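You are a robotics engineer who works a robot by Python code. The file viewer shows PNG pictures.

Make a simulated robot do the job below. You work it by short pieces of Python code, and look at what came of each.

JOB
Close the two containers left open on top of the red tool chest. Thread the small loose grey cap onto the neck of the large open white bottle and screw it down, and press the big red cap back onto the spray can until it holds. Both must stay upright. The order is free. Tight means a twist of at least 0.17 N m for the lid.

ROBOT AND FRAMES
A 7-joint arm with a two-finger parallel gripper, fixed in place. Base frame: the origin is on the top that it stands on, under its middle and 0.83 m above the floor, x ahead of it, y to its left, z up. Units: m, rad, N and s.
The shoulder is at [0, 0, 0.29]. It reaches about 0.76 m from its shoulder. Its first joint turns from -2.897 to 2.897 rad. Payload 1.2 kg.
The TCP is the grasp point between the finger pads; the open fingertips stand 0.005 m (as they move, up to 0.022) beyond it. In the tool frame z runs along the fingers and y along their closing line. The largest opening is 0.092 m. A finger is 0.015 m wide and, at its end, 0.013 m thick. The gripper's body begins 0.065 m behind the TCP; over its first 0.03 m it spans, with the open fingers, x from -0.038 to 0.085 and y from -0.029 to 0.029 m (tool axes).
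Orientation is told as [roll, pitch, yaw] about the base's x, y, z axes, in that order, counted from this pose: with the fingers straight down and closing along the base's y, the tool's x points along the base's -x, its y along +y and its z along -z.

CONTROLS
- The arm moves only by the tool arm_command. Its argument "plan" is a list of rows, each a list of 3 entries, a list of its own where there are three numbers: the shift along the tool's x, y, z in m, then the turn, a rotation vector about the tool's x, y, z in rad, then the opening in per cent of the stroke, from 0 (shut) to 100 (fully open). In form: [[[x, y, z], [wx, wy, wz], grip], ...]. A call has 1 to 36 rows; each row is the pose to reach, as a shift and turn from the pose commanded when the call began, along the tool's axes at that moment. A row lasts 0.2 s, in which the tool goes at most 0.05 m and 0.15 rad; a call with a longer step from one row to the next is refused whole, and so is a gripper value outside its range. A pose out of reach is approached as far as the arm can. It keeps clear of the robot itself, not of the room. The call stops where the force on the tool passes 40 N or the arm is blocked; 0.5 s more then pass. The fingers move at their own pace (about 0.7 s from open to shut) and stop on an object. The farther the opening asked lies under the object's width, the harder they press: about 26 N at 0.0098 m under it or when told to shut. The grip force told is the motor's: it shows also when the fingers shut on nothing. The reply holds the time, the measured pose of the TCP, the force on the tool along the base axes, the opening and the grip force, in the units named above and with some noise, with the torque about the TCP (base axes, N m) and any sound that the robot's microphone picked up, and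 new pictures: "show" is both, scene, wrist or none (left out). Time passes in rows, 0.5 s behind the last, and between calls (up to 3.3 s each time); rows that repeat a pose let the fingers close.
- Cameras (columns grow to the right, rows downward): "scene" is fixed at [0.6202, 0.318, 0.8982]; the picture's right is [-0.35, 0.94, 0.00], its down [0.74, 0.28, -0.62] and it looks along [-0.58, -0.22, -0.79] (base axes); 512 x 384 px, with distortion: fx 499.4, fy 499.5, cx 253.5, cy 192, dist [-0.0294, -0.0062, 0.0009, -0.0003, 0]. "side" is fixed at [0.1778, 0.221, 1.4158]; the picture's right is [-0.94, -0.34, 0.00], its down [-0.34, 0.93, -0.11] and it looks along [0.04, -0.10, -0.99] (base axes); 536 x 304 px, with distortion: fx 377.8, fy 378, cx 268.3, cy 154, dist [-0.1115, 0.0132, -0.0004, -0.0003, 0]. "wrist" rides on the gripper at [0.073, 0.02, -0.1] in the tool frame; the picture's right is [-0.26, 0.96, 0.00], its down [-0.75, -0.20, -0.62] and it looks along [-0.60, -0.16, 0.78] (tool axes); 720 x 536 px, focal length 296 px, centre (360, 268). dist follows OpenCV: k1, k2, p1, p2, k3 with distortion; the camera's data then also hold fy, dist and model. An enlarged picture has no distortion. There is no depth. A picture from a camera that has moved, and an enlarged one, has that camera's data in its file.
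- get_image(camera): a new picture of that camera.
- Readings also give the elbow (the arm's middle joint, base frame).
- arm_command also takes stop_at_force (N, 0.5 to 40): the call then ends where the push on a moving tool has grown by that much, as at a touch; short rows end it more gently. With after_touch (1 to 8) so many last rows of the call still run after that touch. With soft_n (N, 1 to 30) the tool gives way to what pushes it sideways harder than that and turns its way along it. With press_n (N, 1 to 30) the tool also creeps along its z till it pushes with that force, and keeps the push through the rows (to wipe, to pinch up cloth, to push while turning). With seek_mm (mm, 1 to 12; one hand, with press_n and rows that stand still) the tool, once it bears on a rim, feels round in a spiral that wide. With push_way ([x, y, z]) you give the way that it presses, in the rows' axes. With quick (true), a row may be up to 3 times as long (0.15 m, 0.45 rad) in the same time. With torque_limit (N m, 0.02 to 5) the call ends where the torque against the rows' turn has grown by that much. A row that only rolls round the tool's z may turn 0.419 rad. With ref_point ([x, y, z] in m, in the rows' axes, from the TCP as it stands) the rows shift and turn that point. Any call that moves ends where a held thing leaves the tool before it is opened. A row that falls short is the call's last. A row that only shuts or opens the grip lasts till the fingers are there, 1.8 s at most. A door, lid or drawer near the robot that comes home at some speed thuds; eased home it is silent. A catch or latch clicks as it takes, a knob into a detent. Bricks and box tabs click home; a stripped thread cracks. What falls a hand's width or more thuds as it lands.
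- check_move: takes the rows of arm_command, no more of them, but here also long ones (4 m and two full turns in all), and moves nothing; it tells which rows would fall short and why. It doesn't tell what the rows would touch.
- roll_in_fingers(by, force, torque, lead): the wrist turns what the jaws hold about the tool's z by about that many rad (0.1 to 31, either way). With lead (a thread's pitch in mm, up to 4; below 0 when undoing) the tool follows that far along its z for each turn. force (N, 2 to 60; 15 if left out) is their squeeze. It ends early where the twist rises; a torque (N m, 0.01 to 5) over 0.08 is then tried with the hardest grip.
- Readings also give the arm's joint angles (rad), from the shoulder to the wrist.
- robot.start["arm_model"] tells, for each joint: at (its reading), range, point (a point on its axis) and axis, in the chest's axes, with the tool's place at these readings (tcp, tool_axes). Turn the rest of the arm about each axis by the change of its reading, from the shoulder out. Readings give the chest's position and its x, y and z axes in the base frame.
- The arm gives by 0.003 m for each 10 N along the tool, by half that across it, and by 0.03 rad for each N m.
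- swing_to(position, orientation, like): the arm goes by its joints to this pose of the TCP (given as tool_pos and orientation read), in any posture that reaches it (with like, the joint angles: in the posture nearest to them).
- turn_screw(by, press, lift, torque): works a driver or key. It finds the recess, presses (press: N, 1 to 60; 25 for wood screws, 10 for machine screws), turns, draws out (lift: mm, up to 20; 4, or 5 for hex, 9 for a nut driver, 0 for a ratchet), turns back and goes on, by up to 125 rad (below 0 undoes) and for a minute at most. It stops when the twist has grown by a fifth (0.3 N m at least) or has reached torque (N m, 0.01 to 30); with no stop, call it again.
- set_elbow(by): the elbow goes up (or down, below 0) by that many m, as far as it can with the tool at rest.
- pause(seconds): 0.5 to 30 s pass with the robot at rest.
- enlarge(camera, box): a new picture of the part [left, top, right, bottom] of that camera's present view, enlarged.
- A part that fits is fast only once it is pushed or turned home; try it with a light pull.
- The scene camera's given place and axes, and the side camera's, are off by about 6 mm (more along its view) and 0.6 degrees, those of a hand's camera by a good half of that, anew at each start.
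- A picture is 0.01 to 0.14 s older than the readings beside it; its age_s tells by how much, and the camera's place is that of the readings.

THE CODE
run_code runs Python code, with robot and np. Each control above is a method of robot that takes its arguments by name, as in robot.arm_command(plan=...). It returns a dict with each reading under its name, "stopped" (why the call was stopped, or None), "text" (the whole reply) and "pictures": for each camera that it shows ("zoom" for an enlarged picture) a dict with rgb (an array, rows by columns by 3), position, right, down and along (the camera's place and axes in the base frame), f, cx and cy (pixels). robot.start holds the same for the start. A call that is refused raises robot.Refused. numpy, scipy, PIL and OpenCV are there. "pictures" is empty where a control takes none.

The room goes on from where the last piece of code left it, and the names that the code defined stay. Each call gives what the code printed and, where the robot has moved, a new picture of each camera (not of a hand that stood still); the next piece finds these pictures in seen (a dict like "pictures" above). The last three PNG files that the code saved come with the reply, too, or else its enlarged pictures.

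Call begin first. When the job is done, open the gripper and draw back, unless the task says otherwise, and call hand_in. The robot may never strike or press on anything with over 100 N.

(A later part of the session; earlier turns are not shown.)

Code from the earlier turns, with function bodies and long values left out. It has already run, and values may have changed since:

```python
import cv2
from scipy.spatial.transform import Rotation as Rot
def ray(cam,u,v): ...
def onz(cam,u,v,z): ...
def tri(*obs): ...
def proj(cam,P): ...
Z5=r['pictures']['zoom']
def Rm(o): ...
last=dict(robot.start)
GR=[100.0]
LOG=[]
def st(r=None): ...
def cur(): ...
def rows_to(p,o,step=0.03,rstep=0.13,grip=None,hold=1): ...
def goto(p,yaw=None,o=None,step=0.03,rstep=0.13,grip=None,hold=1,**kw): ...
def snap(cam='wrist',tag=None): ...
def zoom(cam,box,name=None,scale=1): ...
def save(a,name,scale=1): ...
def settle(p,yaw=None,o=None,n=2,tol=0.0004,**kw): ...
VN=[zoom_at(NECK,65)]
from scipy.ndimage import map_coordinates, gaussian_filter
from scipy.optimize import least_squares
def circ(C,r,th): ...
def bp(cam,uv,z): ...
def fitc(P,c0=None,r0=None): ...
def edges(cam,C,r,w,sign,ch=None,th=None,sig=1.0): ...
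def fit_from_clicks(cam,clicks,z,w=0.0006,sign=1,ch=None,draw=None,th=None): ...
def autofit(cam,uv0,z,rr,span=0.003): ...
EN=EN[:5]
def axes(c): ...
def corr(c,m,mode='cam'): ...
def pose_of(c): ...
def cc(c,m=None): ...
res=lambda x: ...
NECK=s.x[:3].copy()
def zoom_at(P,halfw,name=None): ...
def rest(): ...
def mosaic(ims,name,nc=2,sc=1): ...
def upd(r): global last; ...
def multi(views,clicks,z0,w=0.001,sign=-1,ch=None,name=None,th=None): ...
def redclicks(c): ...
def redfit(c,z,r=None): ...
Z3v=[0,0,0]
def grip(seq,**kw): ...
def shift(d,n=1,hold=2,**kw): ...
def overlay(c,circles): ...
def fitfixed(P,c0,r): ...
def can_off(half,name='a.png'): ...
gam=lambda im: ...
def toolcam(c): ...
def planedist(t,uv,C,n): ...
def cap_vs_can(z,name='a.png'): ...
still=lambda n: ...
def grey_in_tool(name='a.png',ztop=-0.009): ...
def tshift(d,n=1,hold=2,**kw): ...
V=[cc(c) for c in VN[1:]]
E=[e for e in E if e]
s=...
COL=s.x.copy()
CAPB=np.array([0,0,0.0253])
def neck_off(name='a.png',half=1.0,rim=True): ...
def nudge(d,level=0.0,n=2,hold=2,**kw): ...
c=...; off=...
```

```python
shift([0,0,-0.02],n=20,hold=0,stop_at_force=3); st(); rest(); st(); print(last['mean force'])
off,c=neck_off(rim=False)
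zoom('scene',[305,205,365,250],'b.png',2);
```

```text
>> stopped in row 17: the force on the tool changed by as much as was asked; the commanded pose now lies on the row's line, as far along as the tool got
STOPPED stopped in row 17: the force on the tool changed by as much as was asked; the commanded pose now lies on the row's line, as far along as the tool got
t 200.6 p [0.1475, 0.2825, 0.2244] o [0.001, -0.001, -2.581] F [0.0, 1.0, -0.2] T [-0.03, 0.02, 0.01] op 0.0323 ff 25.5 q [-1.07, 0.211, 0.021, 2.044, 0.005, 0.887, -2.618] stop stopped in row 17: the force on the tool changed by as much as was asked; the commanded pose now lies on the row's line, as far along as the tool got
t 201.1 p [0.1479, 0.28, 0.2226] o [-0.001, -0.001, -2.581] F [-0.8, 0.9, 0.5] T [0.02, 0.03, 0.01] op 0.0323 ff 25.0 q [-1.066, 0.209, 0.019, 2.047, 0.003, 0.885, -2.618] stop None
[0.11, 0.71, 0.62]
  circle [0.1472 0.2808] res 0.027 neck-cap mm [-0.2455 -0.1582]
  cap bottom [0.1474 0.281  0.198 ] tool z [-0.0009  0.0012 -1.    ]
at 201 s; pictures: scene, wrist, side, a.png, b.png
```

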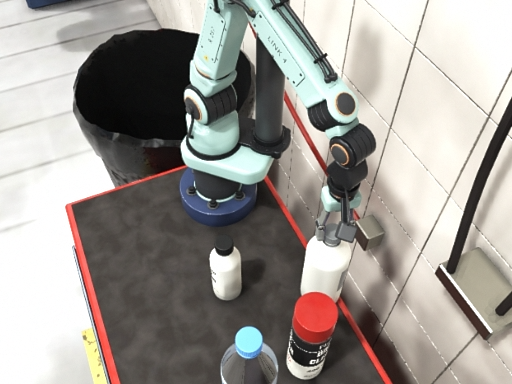

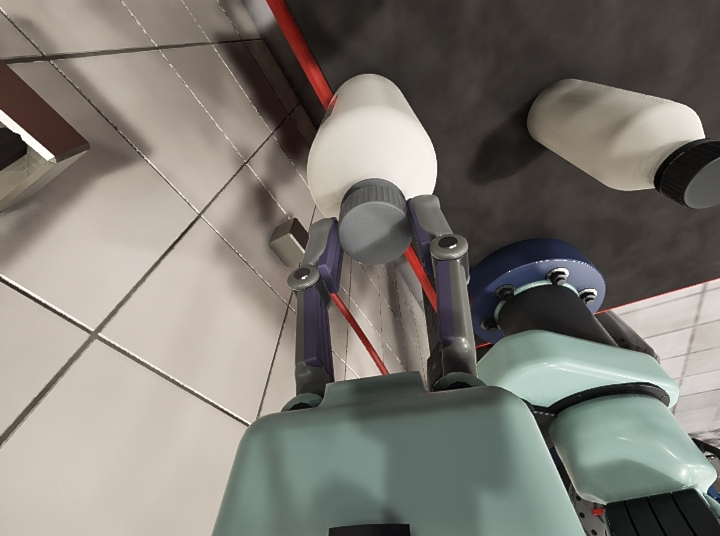

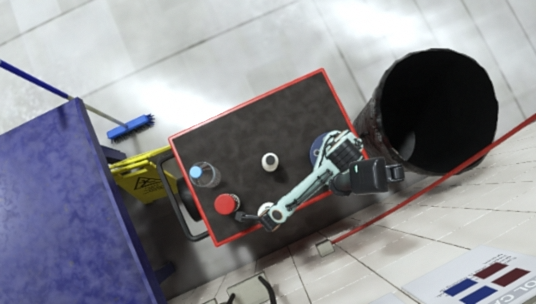

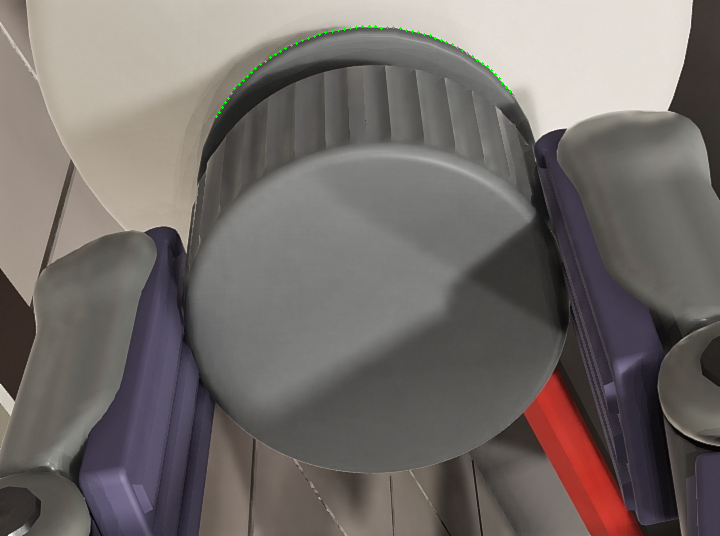

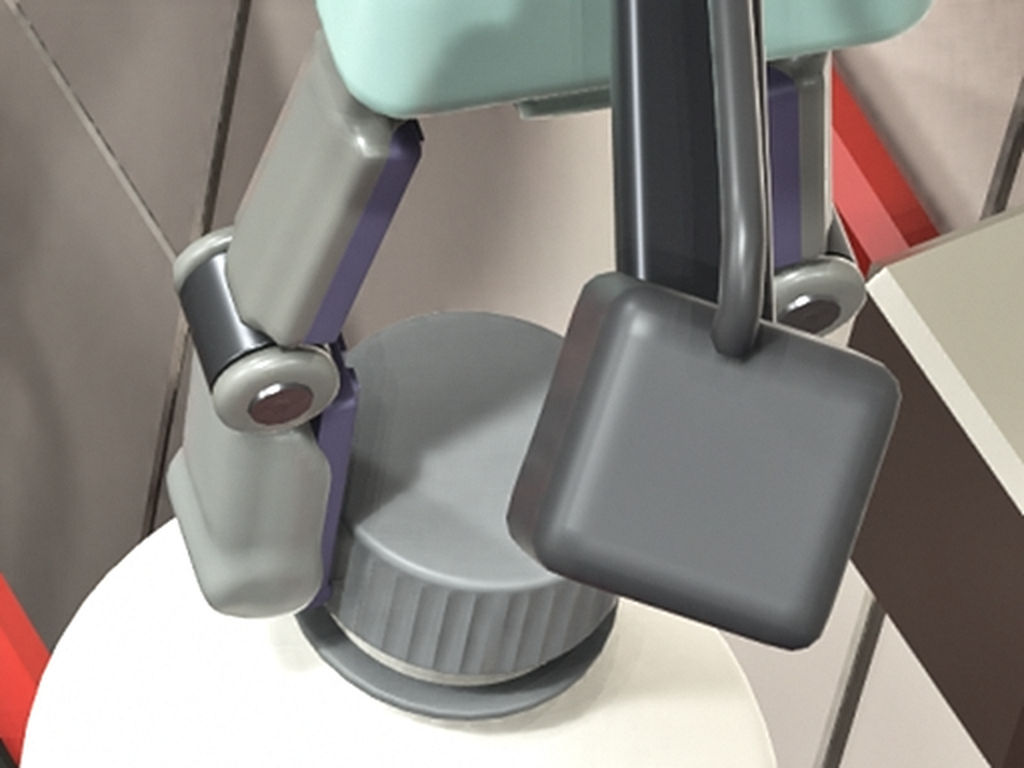

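```python
B0=zoom('scene',[280,225,400,315])
def turn(a,per=0.1,hold=2,**kw):
    n=int(np.ceil(abs(a)/per)); rows=[[Z3v,[0,0,a*k/n],GR[0]] for k in range(1,n+1)]; rows+=[rows[-1]]*hold
    r=upd(robot.arm_command(plan=rows,**kw)); st(); return r
upd(robot.arm_command(plan=still(6),press_n=6)); st()
for i in range(3):
    turn(0.6,press_n=6,torque_limit=0.12)
    if last['stopped']: break
off,c=neck_off(rim=False)
B1=zoom('scene',[280,225,400,315]); mosaic([B0['rgb'],B1['rgb']],'b.png')
```

```text
t 202.5 p [0.148, 0.2803, 0.2225] o [-0.005, 0.001, -2.579] F [-1.3, 1.7, 5.1] T [0.05, 0.06, 0.01] op 0.0319 ff 25.0 q [-1.066, 0.209, 0.019, 2.047, 0.002, 0.883, -2.62] stop None
t 204.4 p [0.1482, 0.2821, 0.2231] o [-0.006, 0.004, 3.101] F [-2.1, 0.1, 7.7] T [-0.04, 0.05, 0.03] op 0.0319 ff 24.7 q [-1.03, 0.209, 0.066, 2.051, 0.023, 0.878, -2.021] stop None
t 206.1 p [0.1479, 0.2822, 0.2226] o [-0.001, 0.001, 2.501] F [-1.4, -0.9, 6.6] T [0.02, 0.08, 0.03] op 0.0319 ff 24.8 q [-0.995, 0.213, 0.112, 2.047, 0.04, 0.881, -1.428] stop None
t 207.9 p [0.1477, 0.2813, 0.2222] o [0.0, 0.0, 1.902] F [-0.3, -0.7, 4.6] T [-0.04, 0.03, 0.04] op 0.0319 ff 24.9 q [-0.956, 0.215, 0.157, 2.049, 0.054, 0.88, -0.834] stop None
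  circle [0.1471 0.2814] res 0.023 neck-cap mm [-0.1015  0.187 ]
  cap bottom [0.1472 0.2812 0.1964] tool z [ 0.0003 -0.0003 -1.    ]
at 208 s; pictures: scene, wrist, side, a.png, b.png
```

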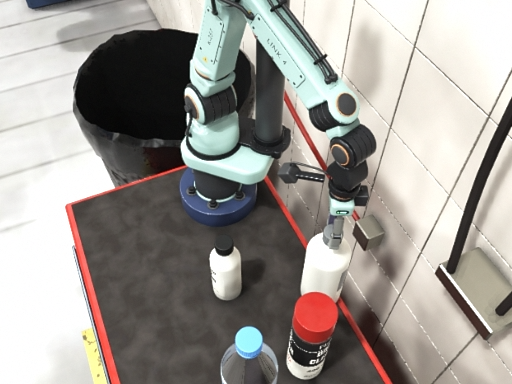

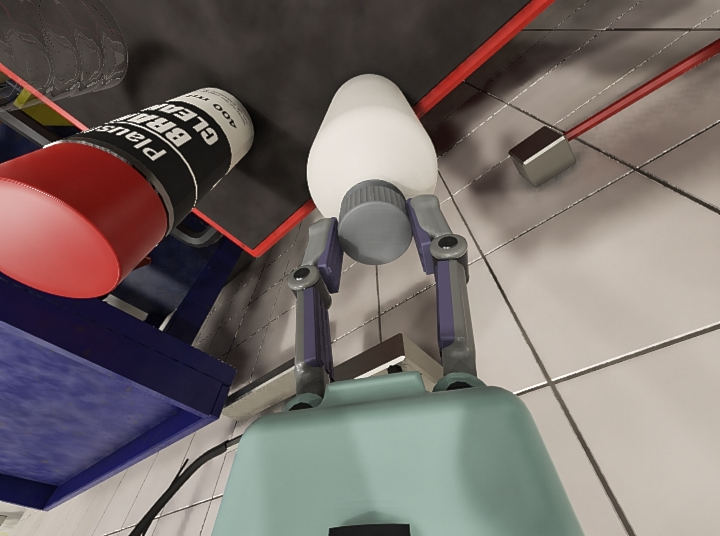

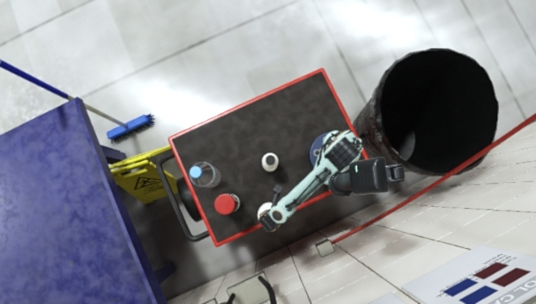

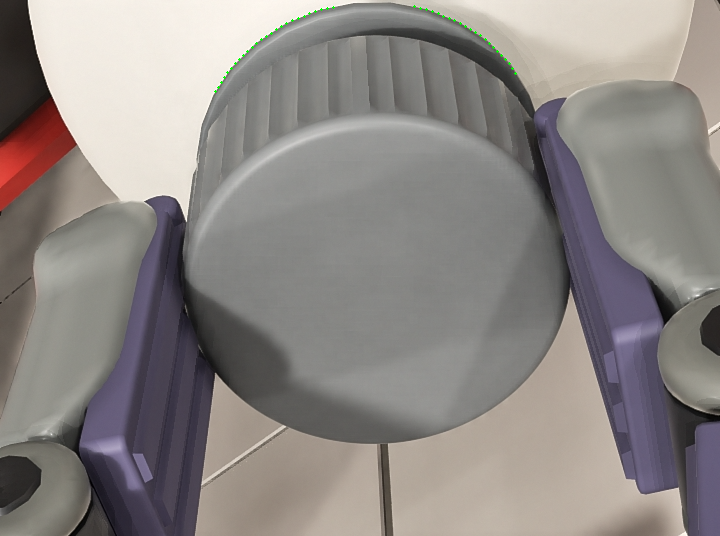

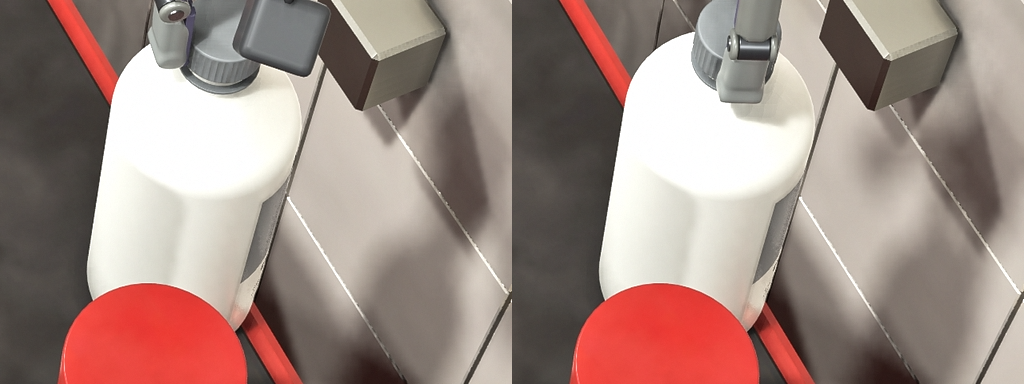

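```python
for i in range(7):
    if last['joint angles'][6]>2.35: break
    turn(0.5,per=0.08,press_n=8,torque_limit=0.10)
    if last['stopped'] or last['wrist_torque'][2]>0.11: break
off,c=neck_off(rim=False)
B1=zoom('scene',[280,225,400,315]); mosaic([B0['rgb'],B1['rgb']],'b.png')
```

```text
t 209.9 p [0.1476, 0.2813, 0.2218] o [0.001, 0.001, 1.404] F [-1.0, 0.0, 5.5] T [0.19, 0.15, 0.0] op 0.0319 ff 25.3 q [-0.922, 0.216, 0.195, 2.049, 0.061, 0.878, -0.339] stop None
t 211.9 p [0.1475, 0.2818, 0.2216] o [0.009, 0.0, 0.901] F [-0.9, 0.9, 8.0] T [0.22, 0.21, 0.06] op 0.0319 ff 25.2 q [-0.885, 0.216, 0.234, 2.054, 0.066, 0.873, 0.162] stop None
t 213.9 p [0.1473, 0.2819, 0.2213] o [0.01, -0.005, 0.398] F [-1.9, 1.3, 8.0] T [0.2, 0.11, 0.06] op 0.0319 ff 24.9 q [-0.855, 0.216, 0.274, 2.058, 0.082, 0.866, 0.661] stop None
t 215.9 p [0.1467, 0.2815, 0.2207] o [0.009, -0.004, -0.1] F [-1.6, 0.9, 8.2] T [0.3, 0.09, 0.01] op 0.0319 ff 24.9 q [-0.827, 0.218, 0.314, 2.058, 0.105, 0.862, 1.154] stop None
t 217.9 p [0.1488, 0.2824, 0.2195] o [0.005, -0.001, -0.597] F [-0.1, 1.4, 8.2] T [0.26, -0.1, 0.11] op 0.0319 ff 24.6 q [-0.796, 0.225, 0.351, 2.054, 0.122, 0.866, 1.642] stop None
t 220.3 p [0.1493, 0.2823, 0.2193] o [0.011, -0.002, -1.099] F [2.1, 0.3, 8.9] T [0.03, -0.15, 0.07] op 0.0319 ff 24.3 q [-0.766, 0.229, 0.393, 2.054, 0.147, 0.864, 2.136] stop None
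t 223.5 p [0.1485, 0.2819, 0.2191] o [0.004, 0.002, -1.6] F [0.0, -0.9, 10.2] T [-0.01, 0.11, 0.07] op 0.0319 ff 25.0 q [-0.73, 0.234, 0.435, 2.053, 0.155, 0.867, 2.634] stop None
  circle [0.1478 0.2815] res 0.06 neck-cap mm [ 0.13   -0.3168]
  cap bottom [0.1477 0.2818 0.1938] tool z [ 0.0037  0.0011 -1.    ]
at 224 s; pictures: scene, wrist, side, a.png, b.png
```

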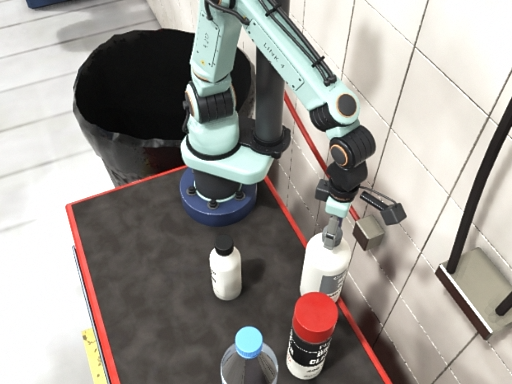

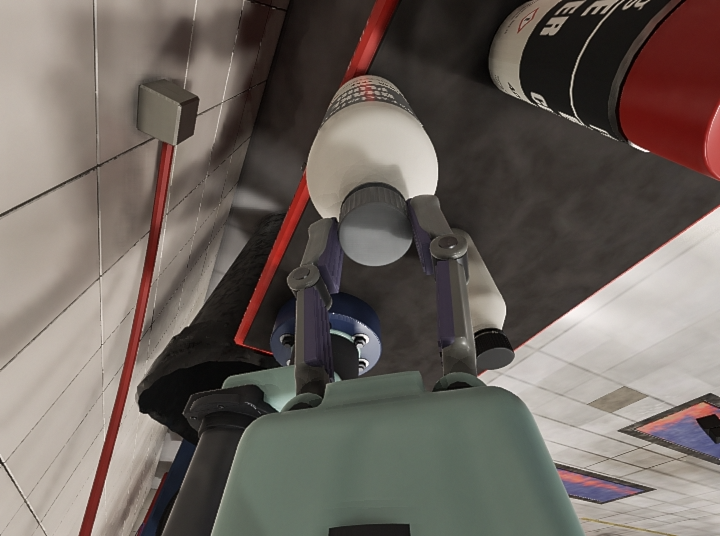

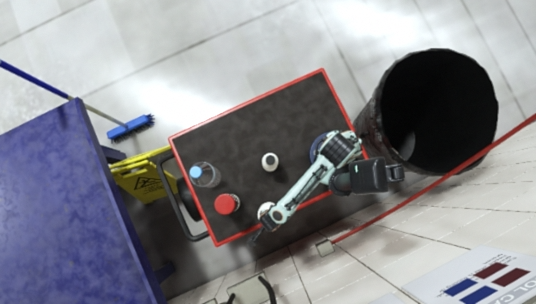

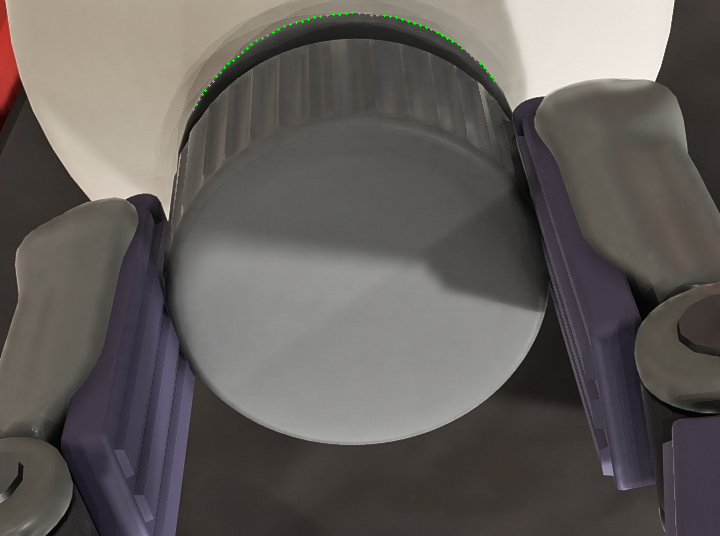

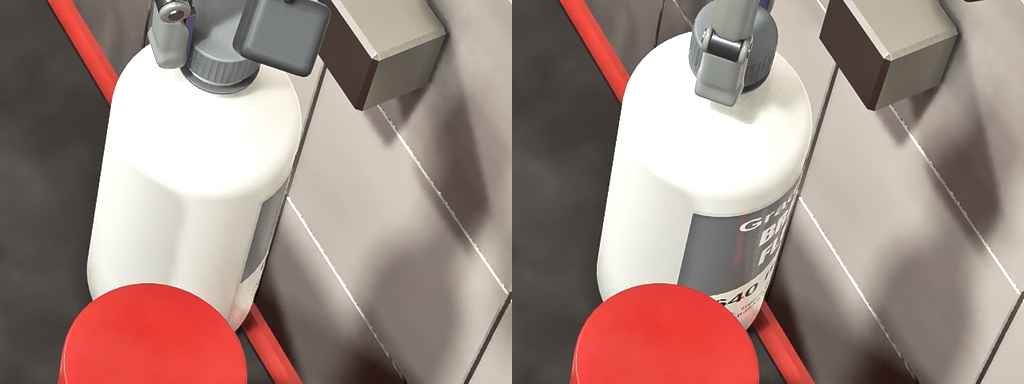

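```python
def avg(n=8):
    F=[];T=[]
    for i in range(n):
        rest(); F.append(last['mean force']); T.append(last['wrist_torque'])
    F=np.array(F);T=np.array(T); print('F',F.mean(0).round(2),'T',T.mean(0).round(3),'Tz',T[:,2],'p',last['tool_pos'],'o',last['orientation']); return F.mean(0),T.mean(0)
avg(10)
print(LOG[-11])
zoom('scene',[305,210,365,255],'a.png',2)
c=zoom_at([0.148,0.282,0.1],110,'b.png')
```

```text
F [ 0.34 -0.5   8.07] T [-0.018  0.046  0.066] Tz [0.06 0.1  0.   0.06 0.08 0.08 0.05 0.08 0.09 0.06] p [0.1478, 0.2808, 0.2188] o [0.003, 0.002, -1.601]
clock: 223.5
tool_pos: [0.1485, 0.2819, 0.2191]
orientation: [0.004, 0.002, -1.6]
ft_force: [0.0, -0.9, 10.2]
mean force: [-0.42, 0.23, 8.05]
wrist_torque: [-0.01, 0.11, 0.07]
opening: 0.0319
finger_force: 25.0
joint angles: [-0.73, 0.234, 0.435, 2.053, 0.155, 0.867, 2.634]
elbow: [0.0605, 0.0708, 0.5658]
joints allow a turn about the tool's z of: [0.349, -5.585]
chest position: [0.0, 0.0002, 0.2904]
chest axes: [[1.0, 0.0, 0.0], [0.0, 1.0, 0.0001], [0.0, -0.0001, 1.0]]
at 229 s; pictures: scene, wrist, side, a.png, b.png
```

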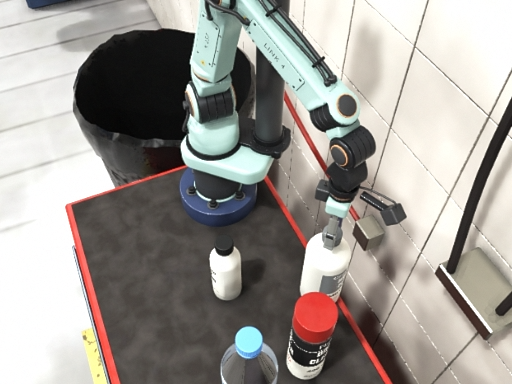

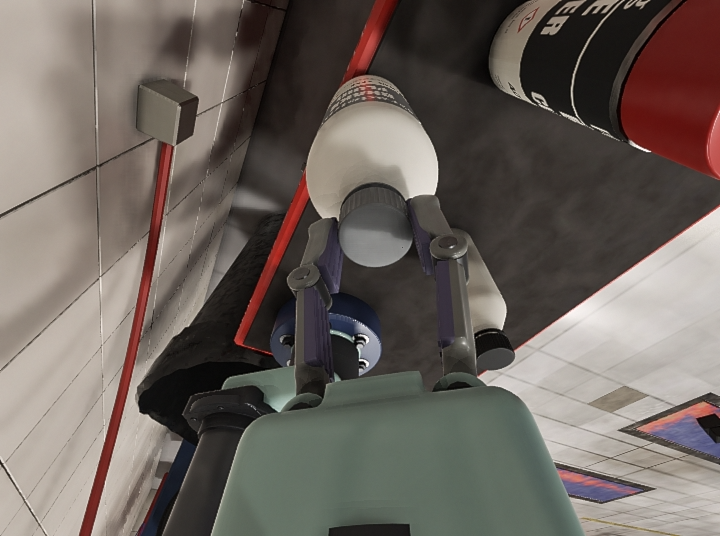

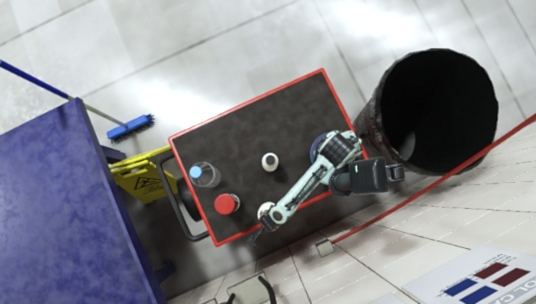

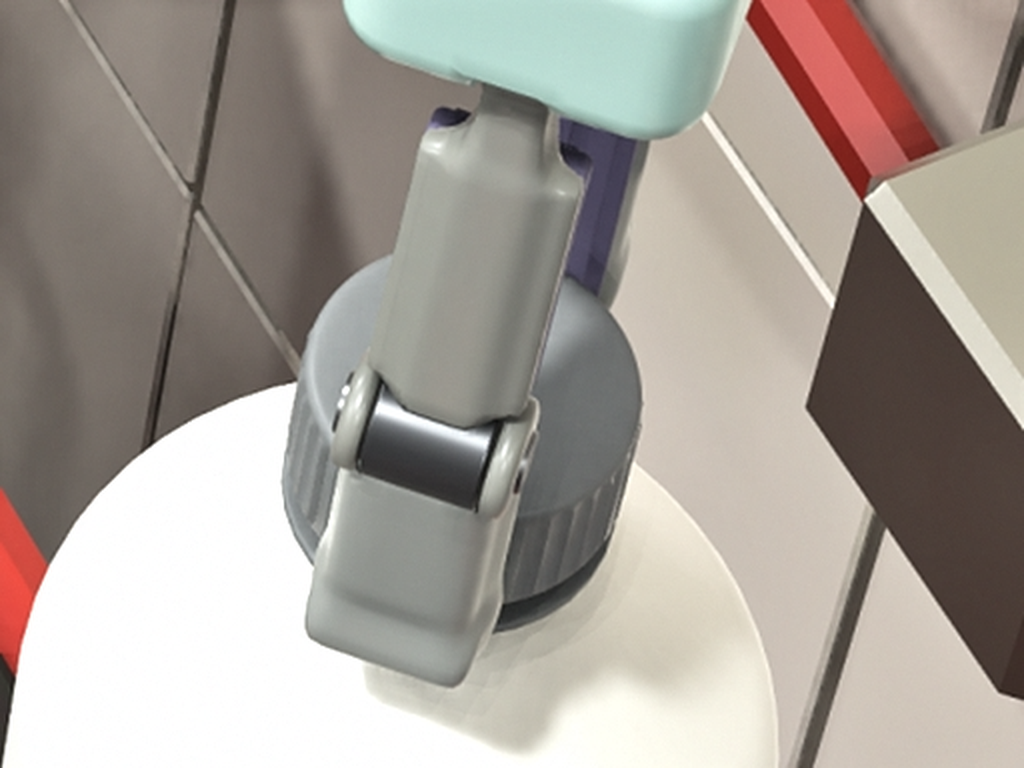

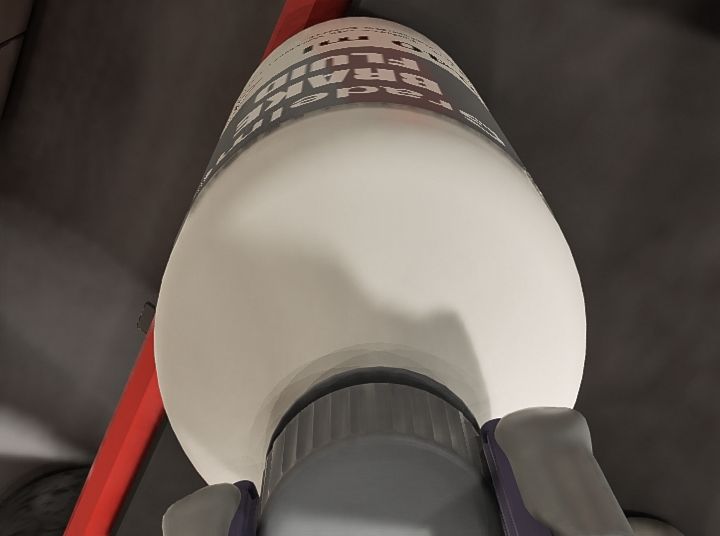

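```python
def unload(target=0.5):
    for i in range(10):
        rest(); fz=last['mean force'][2]
        if fz<target+1.0: break
        shift([0,0,min(0.003,(fz-target)*0.0004)],n=1,hold=1)
    print('unloaded',last['tool_pos'],last['mean force'],last['wrist_torque'])
unload()
B2=zoom('scene',[280,225,400,315])
grip([30,36,42,48,54,54]); st()
shift([0,0,0.025],n=4); st()
for k in range(2): turn(-2.6,per=0.2,hold=1)
rest(); st()
B3=zoom('scene',[280,225,400,315]); mosaic([B2['rgb'],B3['rgb']],'b.png')
x,C,c=grey_in_tool(ztop=0.2085-cur()[0][2])
```

```text
unloaded [0.1478, 0.2807, 0.2187] [0.98, -0.35, -2.51] [-0.02, -0.02, 0.02]
t 232.1 p [0.1472, 0.2825, 0.2189] o [0.003, 0.002, -1.601] F [-0.2, -0.2, 0.3] T [-0.01, 0.03, 0.0] op 0.0502 ff 0.0 q [-0.731, 0.234, 0.435, 2.053, 0.157, 0.867, 2.635] stop None
t 233.4 p [0.1474, 0.2803, 0.2455] o [0.003, 0.002, -1.601] F [-0.2, -0.5, 0.7] T [-0.03, 0.04, -0.01] op 0.0502 ff 0.0 q [-0.717, 0.182, 0.438, 2.011, 0.14, 0.96, 2.635] stop None
t 236.5 p [0.1477, 0.2804, 0.245] o [-0.002, -0.001, 1.001] F [0.2, -0.6, -0.4] T [-0.03, 0.02, 0.0] op 0.0502 ff 0.1 q [-0.838, 0.175, 0.293, 2.009, 0.091, 0.962, 0.051] stop None
t 239.7 p [0.1482, 0.2812, 0.2439] o [0.002, 0.003, -2.683] F [0.0, 0.1, -0.5] T [0.0, -0.01, 0.0] op 0.0502 ff 0.0 q [-0.96, 0.173, 0.152, 2.009, 0.052, 0.963, -2.534] stop None
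t 240.2 p [0.1482, 0.2813, 0.2438] o [0.002, 0.001, -2.683] F [0.7, -0.5, -0.7] T [0.01, -0.01, 0.01] op 0.0502 ff 0.1 q [-0.96, 0.173, 0.152, 2.009, 0.052, 0.963, -2.534] stop None
at given z [ 0.0011 -0.0005  0.0166] by size [ 0.0001 -0.0003 -0.0333] res 4.47845955621369e-05 pose [0.1475 0.2814 0.2445]
at 240 s; pictures: scene, wrist, side, b.png, a.png
```

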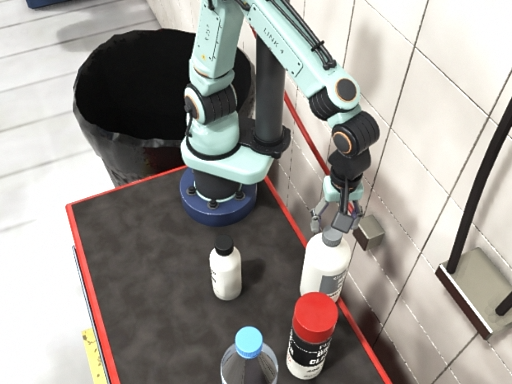

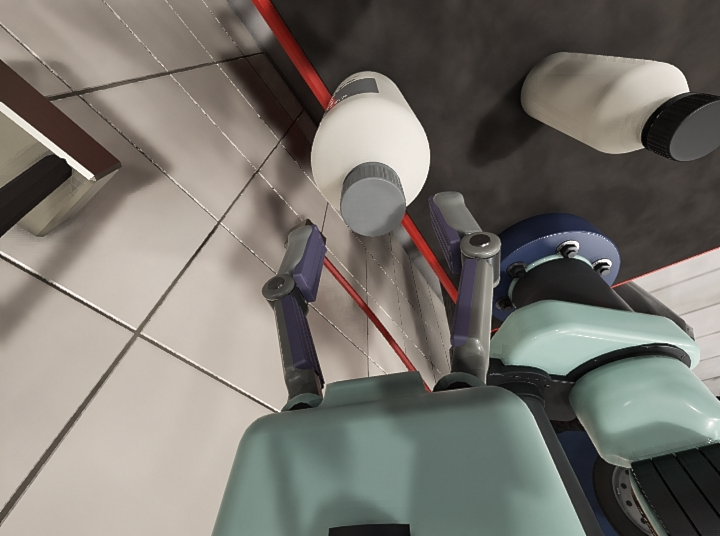

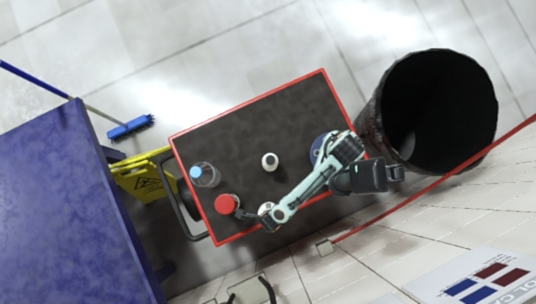

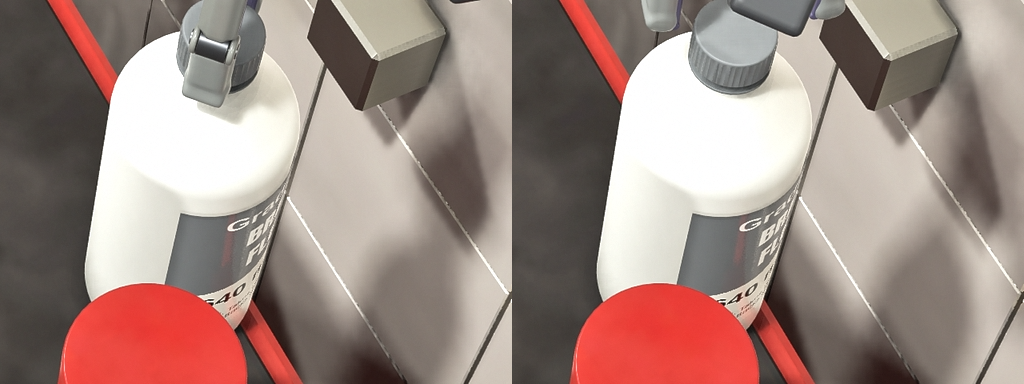

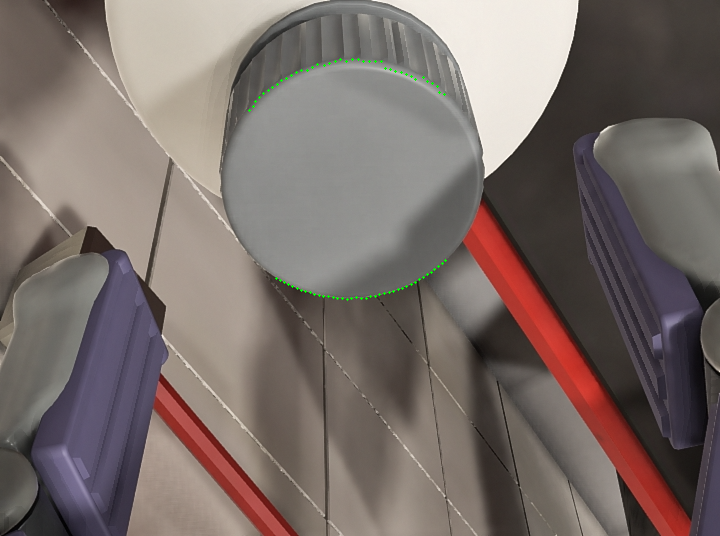

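```python
# scene-camera offset near the bottle, from the neck picture at the start
_o=onz(Z5,425/2,272/2,NECK[2]); dB=NECK[:2]-_o[:2]; print('scene offset',dB)
TH=np.radians(np.arange(-60,71,0.25)); ZS=np.linspace(0.075,0.13,30)
def unwrap(c,ctr=(0.1477,0.2812),r=0.0385):
    P=np.array([[ctr[0]-dB[0]+r*np.cos(t),ctr[1]-dB[1]+r*np.sin(t),z] for z in ZS for t in TH]); uv=proj(c,P)
    return map_coordinates(c['rgb'].astype(float).mean(2),[uv[:,1]-.5,uv[:,0]-.5],order=1).reshape(len(ZS),len(TH))
def bshot(): return zoom('scene',[290,235,370,295])
def bturn(a,b,lim=45):
    A=np.gradient(gaussian_filter(unwrap(a),1.5),axis=1);B=np.gradient(gaussian_filter(unwrap(b),1.5),axis=1); n=A.shape[1]; sc=[]
    ks=np.arange(-20,int(lim*4))
    for k in ks:
        x,y=(A[:,k:],B[:,:n-k]) if k>=0 else (A[:,:n+k],B[:,-k:]); sc.append((x*y).sum()/np.sqrt((x*x).sum()*(y*y).sum()))
    i=int(np.argmax(sc)); return ks[i]/4,round(sc[i],2)
def centre_on_cap(zt,name='a.png'):
    for it in range(5):
        x,C,c=grey_in_tool(name,ztop=0.2108-cur()[0][2]); e=(np.array(x[:2])+C[:2])/2; dz=cur()[0][2]-zt
        if abs(e[0])<0.0006 and abs(e[1])<0.0006 and abs(dz)<0.001: break
        tshift([-e[0]*0.65,e[1]*0.65,dz*(0.9 if abs(dz)>0.004 else 0.6)],n=max(1,int(abs(dz)/0.004))); rest()
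    st()
centre_on_cap(0.2205)
grip([48,42,37,32,26,0,0]); st()
b0=bshot()
upd(robot.arm_command(plan=still(10),press_n=14)); st()
turn(0.3,per=0.04,hold=0,press_n=14,torque_limit=0.25); avg(4)
b1=bshot(); print('bottle turned deg',bturn(b0,b1))
mosaic([b0['rgb'],b1['rgb']],'b.png'); x,C,c=grey_in_tool(ztop=0.2108-cur()[0][2])
```

```text
scene offset [-0.0023  0.0023]
at given z [-0.0001 -0.0002  0.0163] by size [ 0.0001 -0.0003 -0.0334] res 5.40850896144085e-05 pose [0.1475 0.2814 0.2445]
at given z [0.0004 0.0007 0.0165] by size [-0.0004  0.0008 -0.0127] res 0.00010684686612883777 pose [0.1469 0.2821 0.2251]
at given z [0.0011 0.0006 0.0165] by size [ 0.0005  0.0008 -0.0084] res 9.525561587876014e-05 pose [0.1479 0.2824 0.2202]
at given z [0.0007 0.     0.0164] by size [ 0.0004  0.0001 -0.0083] res 0.00010256606152263432 pose [0.1484 0.2818 0.2208]
t 244.6 p [0.1491, 0.2809, 0.2197] o [0.003, 0.001, -2.684] F [0.3, -0.3, 0.3] T [0.0, -0.05, 0.0] op 0.0502 ff 0.0 q [-0.96, 0.22, 0.154, 2.051, 0.058, 0.876, -2.532] stop None
t 247.4 p [0.1492, 0.2809, 0.2197] o [0.006, -0.002, -2.683] F [0.3, -0.2, -0.3] T [0.01, 0.0, 0.02] op 0.0325 ff 25.8 q [-0.962, 0.22, 0.154, 2.049, 0.059, 0.876, -2.534] stop None
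t 249.6 p [0.1492, 0.281, 0.2197] o [0.005, 0.002, -2.684] F [-1.7, -2.5, 13.7] T [-0.11, 0.02, -0.01] op 0.0325 ff 26.1 q [-0.962, 0.22, 0.154, 2.049, 0.059, 0.876, -2.534] stop None
t 253.0 p [0.1494, 0.2812, 0.2197] o [0.003, 0.004, -2.979] F [1.0, -0.9, 16.5] T [-0.31, 0.04, 0.18] op 0.0325 ff 26.0 q [-0.944, 0.22, 0.175, 2.051, 0.068, 0.873, -2.241] stop None
F [ 0.72 -1.39 16.38] T [-0.3   -0.022  0.1  ] Tz [0.15 0.11 0.09 0.05] p [0.1494, 0.2811, 0.2197] o [0.003, 0.005, -2.986]
bottle turned deg (np.float64(14.0), np.float64(0.93))
at given z [ 0.0005 -0.      0.0164] by size [-0.      0.0001 -0.0081] res 0.00010401151978555248 pose [0.1491 0.2816 0.2201]
at 255 s; pictures: scene, wrist, side, b.png, a.png
```

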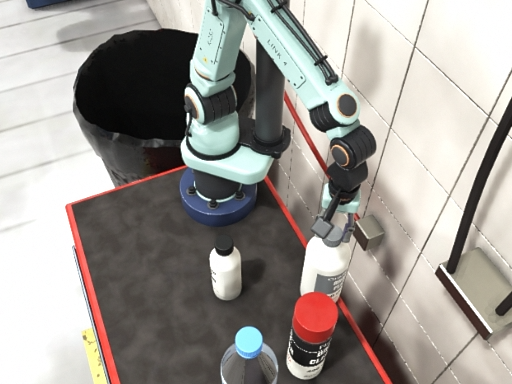

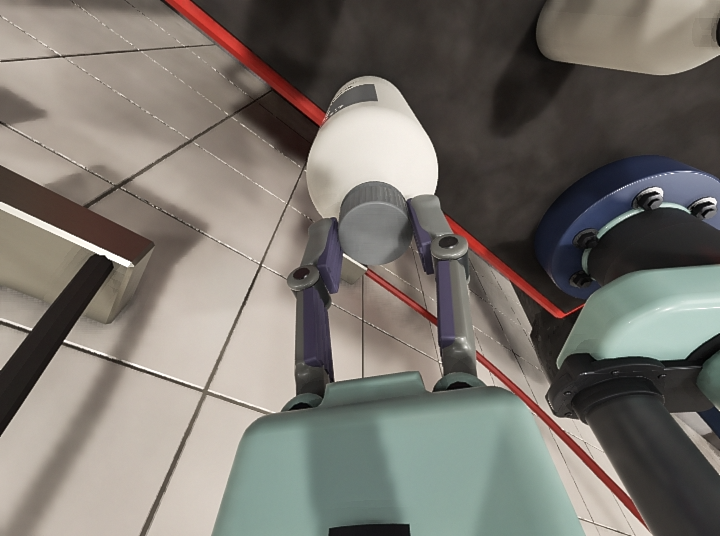

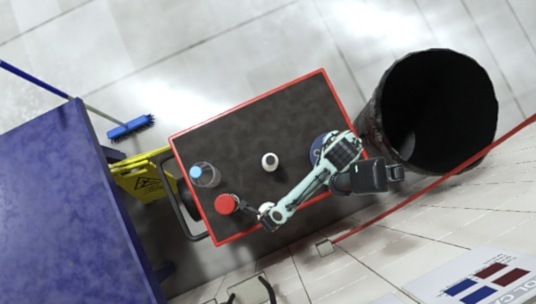

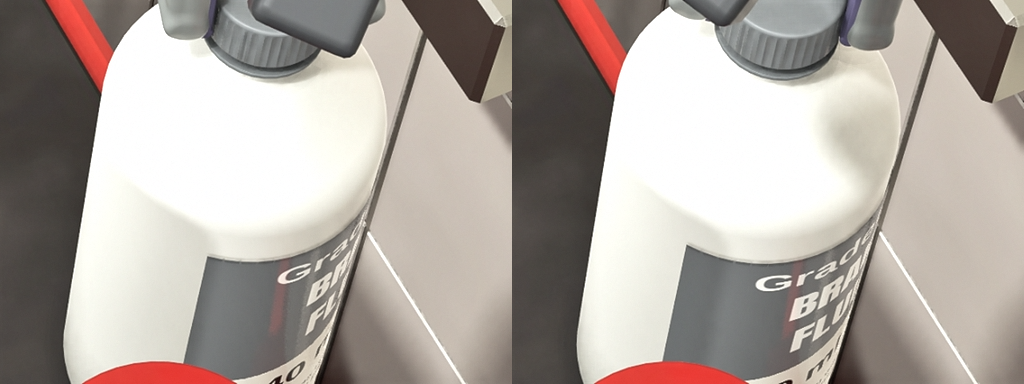

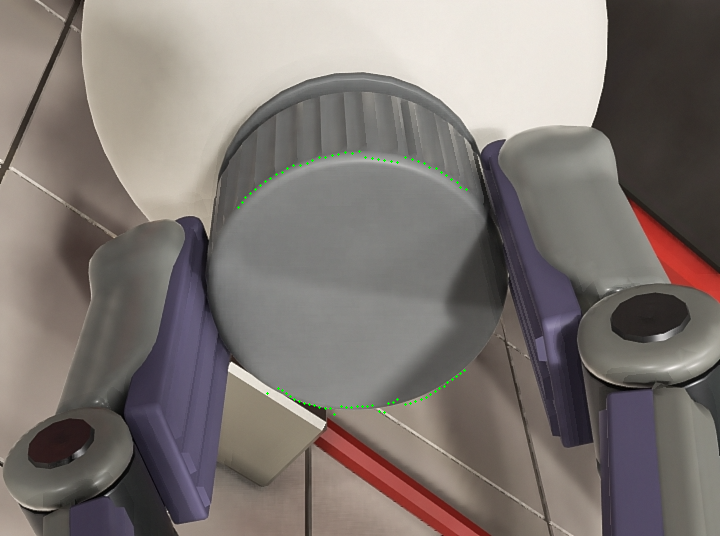

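```python
avg(4)
def trial(a,per,press,lim):
    b0=bshot(); y0=cur()[1]; z0=cur()[0][2]
    turn(a,per=per,hold=0,press_n=press,torque_limit=lim)
    T=last['wrist_torque'][2]; b1=bshot(); d=np.degrees(Rot.from_matrix(y0.T@cur()[1]).as_rotvec()[2])
    print('   hand deg',round(d,1),'bottle deg',bturn(b0,b1),'dz mm',round((cur()[0][2]-z0)*1000,1),'Tz',T); return b1
upd(robot.arm_command(plan=still(6),press_n=18)); st()
for i in range(3):
    b1=trial(0.16,0.04,18,0.24)
    if last['stopped'] or cur()[0][2]<0.2165: break
save(b1['rgb'],'b.png',1.5); x,C,c=grey_in_tool(ztop=0.2108-cur()[0][2])
```

```text
F [-0.01 -1.42 16.4 ] T [-0.295 -0.055  0.01 ] Tz [ 0.03 -0.01 -0.01  0.03] p [0.1494, 0.2811, 0.2197] o [0.003, 0.006, -2.985]
t 258.6 p [0.1494, 0.2812, 0.2197] o [0.003, 0.006, -2.985] F [1.1, -0.7, 19.1] T [-0.31, -0.06, 0.08] op 0.0325 ff 25.5 q [-0.946, 0.22, 0.176, 2.051, 0.072, 0.871, -2.236] stop None
t 260.1 p [0.1496, 0.2817, 0.2203] o [0.003, 0.008, -3.135] F [1.7, -0.7, 18.7] T [-0.15, 0.06, 0.26] op 0.0325 ff 25.7 q [-0.937, 0.222, 0.188, 2.049, 0.079, 0.871, -2.087] stop None
   hand deg 8.6 bottle deg (np.float64(3.5), np.float64(0.95)) dz mm 0.6 Tz 0.26
t 261.4 p [0.15, 0.2817, 0.2203] o [0.0, 0.008, 2.986] F [0.5, 1.4, 16.3] T [-0.15, 0.04, 0.13] op 0.0325 ff 25.5 q [-0.927, 0.222, 0.199, 2.049, 0.079, 0.871, -1.927] stop None
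   hand deg 9.3 bottle deg (np.float64(9.0), np.float64(0.81)) dz mm 0.0 Tz 0.13
t 262.6 p [0.1496, 0.2817, 0.2203] o [0.001, 0.011, 2.833] F [-0.4, -1.6, 19.3] T [-0.11, 0.09, 0.25] op 0.0325 ff 25.4 q [-0.918, 0.223, 0.209, 2.049, 0.086, 0.873, -1.773] stop None
   hand deg 8.8 bottle deg (np.float64(9.0), np.float64(0.73)) dz mm 0.0 Tz 0.25
at given z [0.0007 0.0002 0.0164] by size [ 0.0005  0.0002 -0.0092] res 0.00015689167100229467 pose [0.1488 0.2822 0.2205]
at 263 s; pictures: scene, wrist, side, b.png, a.png
```

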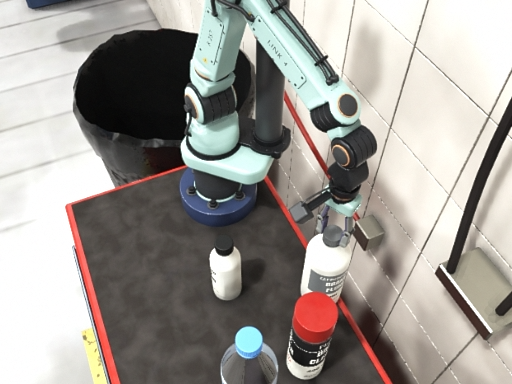

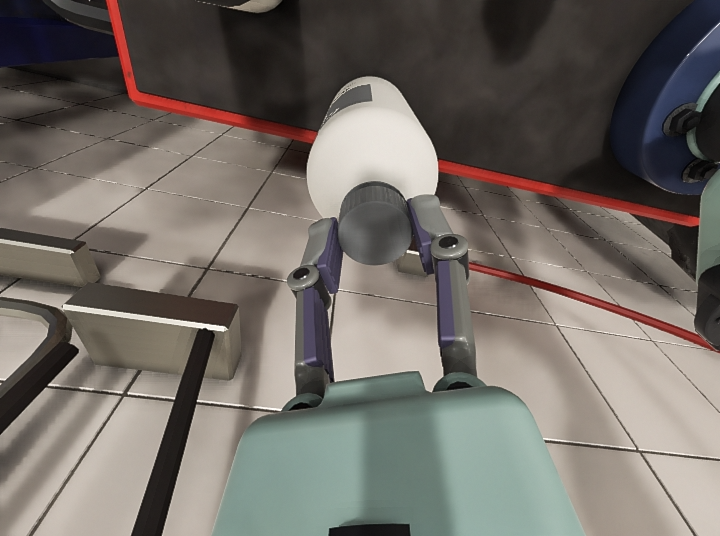

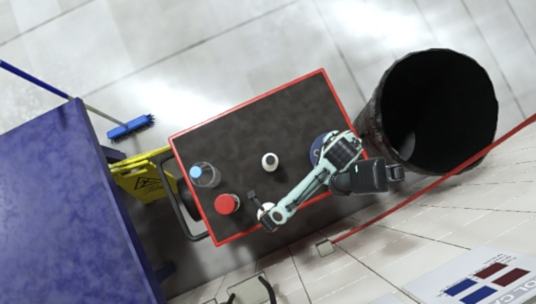

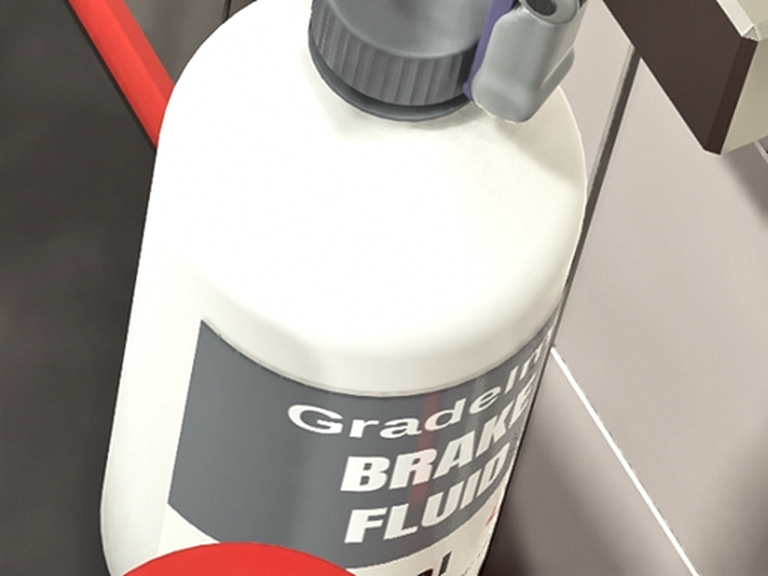

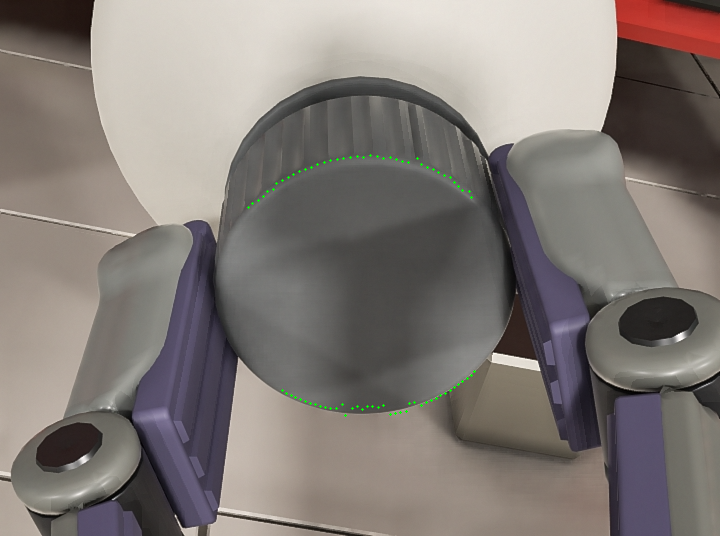

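```python
bA=b1
upd(robot.arm_command(plan=still(6),press_n=23)); st()
for i in range(3):
    b1=trial(0.12,0.03,23,0.28)
    if last['stopped'] or cur()[0][2]<0.2165 or last['wrist_torque'][2]>0.33: break
def cylhit(c,u,v,ctr=(0.1485,0.2815),r=0.0385):
    o,d=ray(c,u,v); o=o+[*dB,0]; q=o[:2]-ctr; a=d[:2]@d[:2]; b=q@d[:2]; t=(-b-np.sqrt(b*b-a*(q@q-r*r)))/a; P=o+d*t
    return np.degrees(np.arctan2(P[1]-ctr[1],P[0]-ctr[0])),P[2]
aA,zl=cylhit(bA,201/1.5,321/1.5); print(aA,zl,'start',cylhit(B0,262,203,(0.1478,0.2812)))
save(b1['rgb'],'b.png',1.5); x,C,c=grey_in_tool(ztop=0.2108-cur()[0][2])
```

```text
t 264.1 p [0.1494, 0.2815, 0.2203] o [0.001, 0.009, 2.828] F [1.0, 0.9, 22.5] T [-0.17, 0.08, 0.19] op 0.0325 ff 25.3 q [-0.918, 0.222, 0.211, 2.051, 0.084, 0.871, -1.77] stop None
t 265.5 p [0.1497, 0.2815, 0.2202] o [-0.005, 0.007, 2.713] F [0.3, -0.7, 21.1] T [-0.12, 0.07, 0.25] op 0.0325 ff 25.4 q [-0.909, 0.222, 0.218, 2.053, 0.086, 0.867, -1.655] stop None
   hand deg 6.6 bottle deg (np.float64(2.5), np.float64(0.96)) dz mm -0.1 Tz 0.25
t 266.7 p [0.1495, 0.2816, 0.2202] o [-0.004, 0.005, 2.588] F [-0.2, -1.8, 21.6] T [-0.07, -0.1, 0.27] op 0.0325 ff 25.7 q [-0.901, 0.223, 0.229, 2.051, 0.086, 0.869, -1.531] stop None
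   hand deg 7.2 bottle deg (np.float64(5.75), np.float64(0.87)) dz mm 0.0 Tz 0.27
t 267.9 p [0.1497, 0.2815, 0.2201] o [-0.007, 0.004, 2.472] F [1.4, -1.9, 25.0] T [-0.18, 0.1, 0.28] op 0.0325 ff 25.7 q [-0.894, 0.222, 0.236, 2.053, 0.089, 0.866, -1.415] stop None
   hand deg 6.6 bottle deg (np.float64(5.0), np.float64(0.92)) dz mm -0.1 Tz 0.28
-31.410107740790316 0.13353452645092545 start (np.float64(56.675150939949596), np.float64(0.13069088119007322))
at given z [ 0.0004 -0.0001  0.0162] by size [ 0.0007 -0.0002 -0.0098] res 5.0998810616539186e-05 pose [0.1486 0.2829 0.2197]
at 268 s; pictures: scene, wrist, side, b.png, a.png
```

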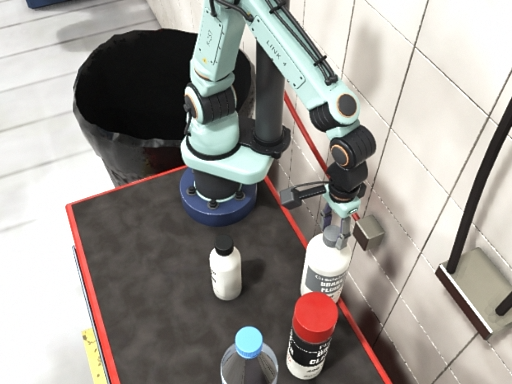

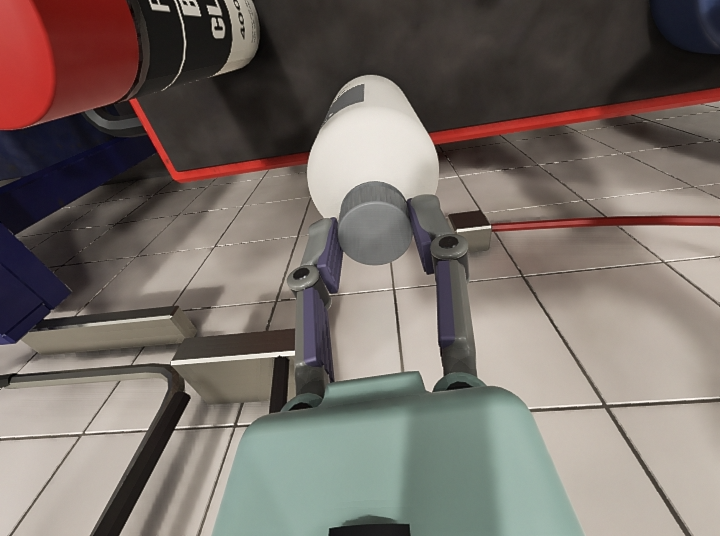

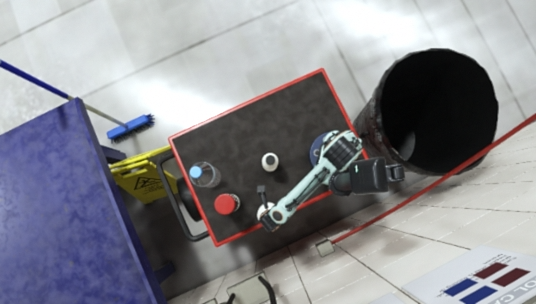

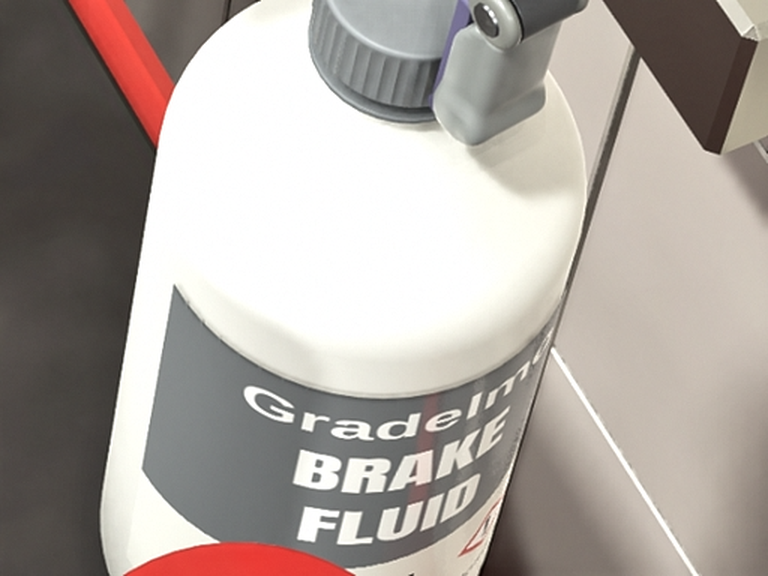

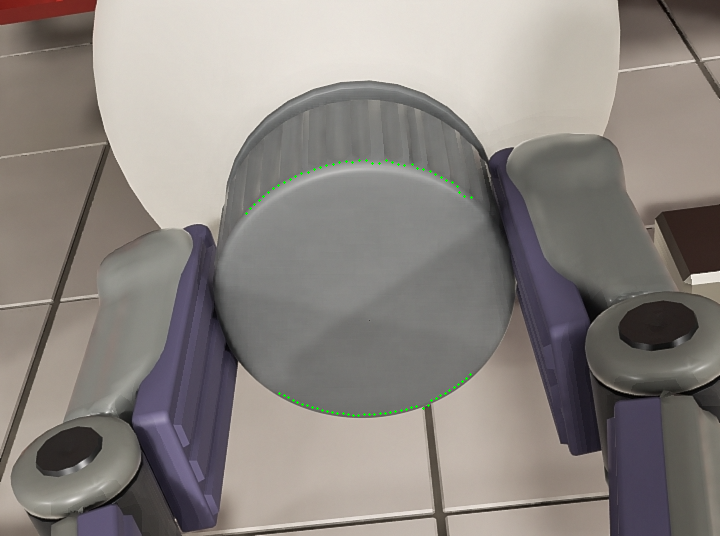

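```python
unload(2.0)
tot=0
for i in range(5):
    a=min(0.87,2.9-last['joint angles'][6])
    if a<0.05: break
    turn(a,per=0.1,hold=1,press_n=2,torque_limit=0.2); tot+=a
    if last['stopped'] or np.linalg.norm(last['ft_force'][:2])>5: break
print(tot)
B4=zoom('scene',[280,225,400,315]); mosaic([B0['rgb'],B4['rgb']],'b.png')
```

```text
unloaded [0.1492, 0.2813, 0.2202] [2.08, 0.92, 0.46] [0.18, -0.2, -0.04]
t 273.8 p [0.1471, 0.28, 0.22] o [-0.012, 0.002, 1.586] F [1.7, -0.8, 0.4] T [0.04, -0.28, 0.01] op 0.0325 ff 25.2 q [-0.843, 0.222, 0.304, 2.056, 0.12, 0.866, -0.538] stop None
t 276.2 p [0.147, 0.2804, 0.22] o [-0.016, -0.004, 0.716] F [3.8, -0.7, 1.6] T [-0.24, -0.36, 0.07] op 0.0325 ff 25.9 q [-0.796, 0.23, 0.368, 2.051, 0.154, 0.873, 0.321] stop None
t 278.5 p [0.1468, 0.2802, 0.22] o [-0.009, -0.005, -0.148] F [1.3, -2.2, 0.7] T [-0.48, -0.1, 0.1] op 0.0325 ff 25.1 q [-0.737, 0.241, 0.435, 2.044, 0.169, 0.881, 1.178] stop None
t 280.9 p [0.1473, 0.2798, 0.22] o [-0.008, -0.003, -1.023] F [-0.1, -1.2, 4.0] T [-0.33, 0.28, 0.12] op 0.0325 ff 25.3 q [-0.672, 0.248, 0.503, 2.044, 0.182, 0.881, 2.044] stop None
t 283.2 p [0.1466, 0.2812, 0.2203] o [-0.01, -0.002, -1.88] F [-2.0, -1.7, 3.5] T [-0.03, 0.36, 0.05] op 0.0325 ff 25.3 q [-0.606, 0.251, 0.578, 2.049, 0.197, 0.873, 2.897] stop None
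4.336
at 283 s; pictures: scene, wrist, side, b.png
```

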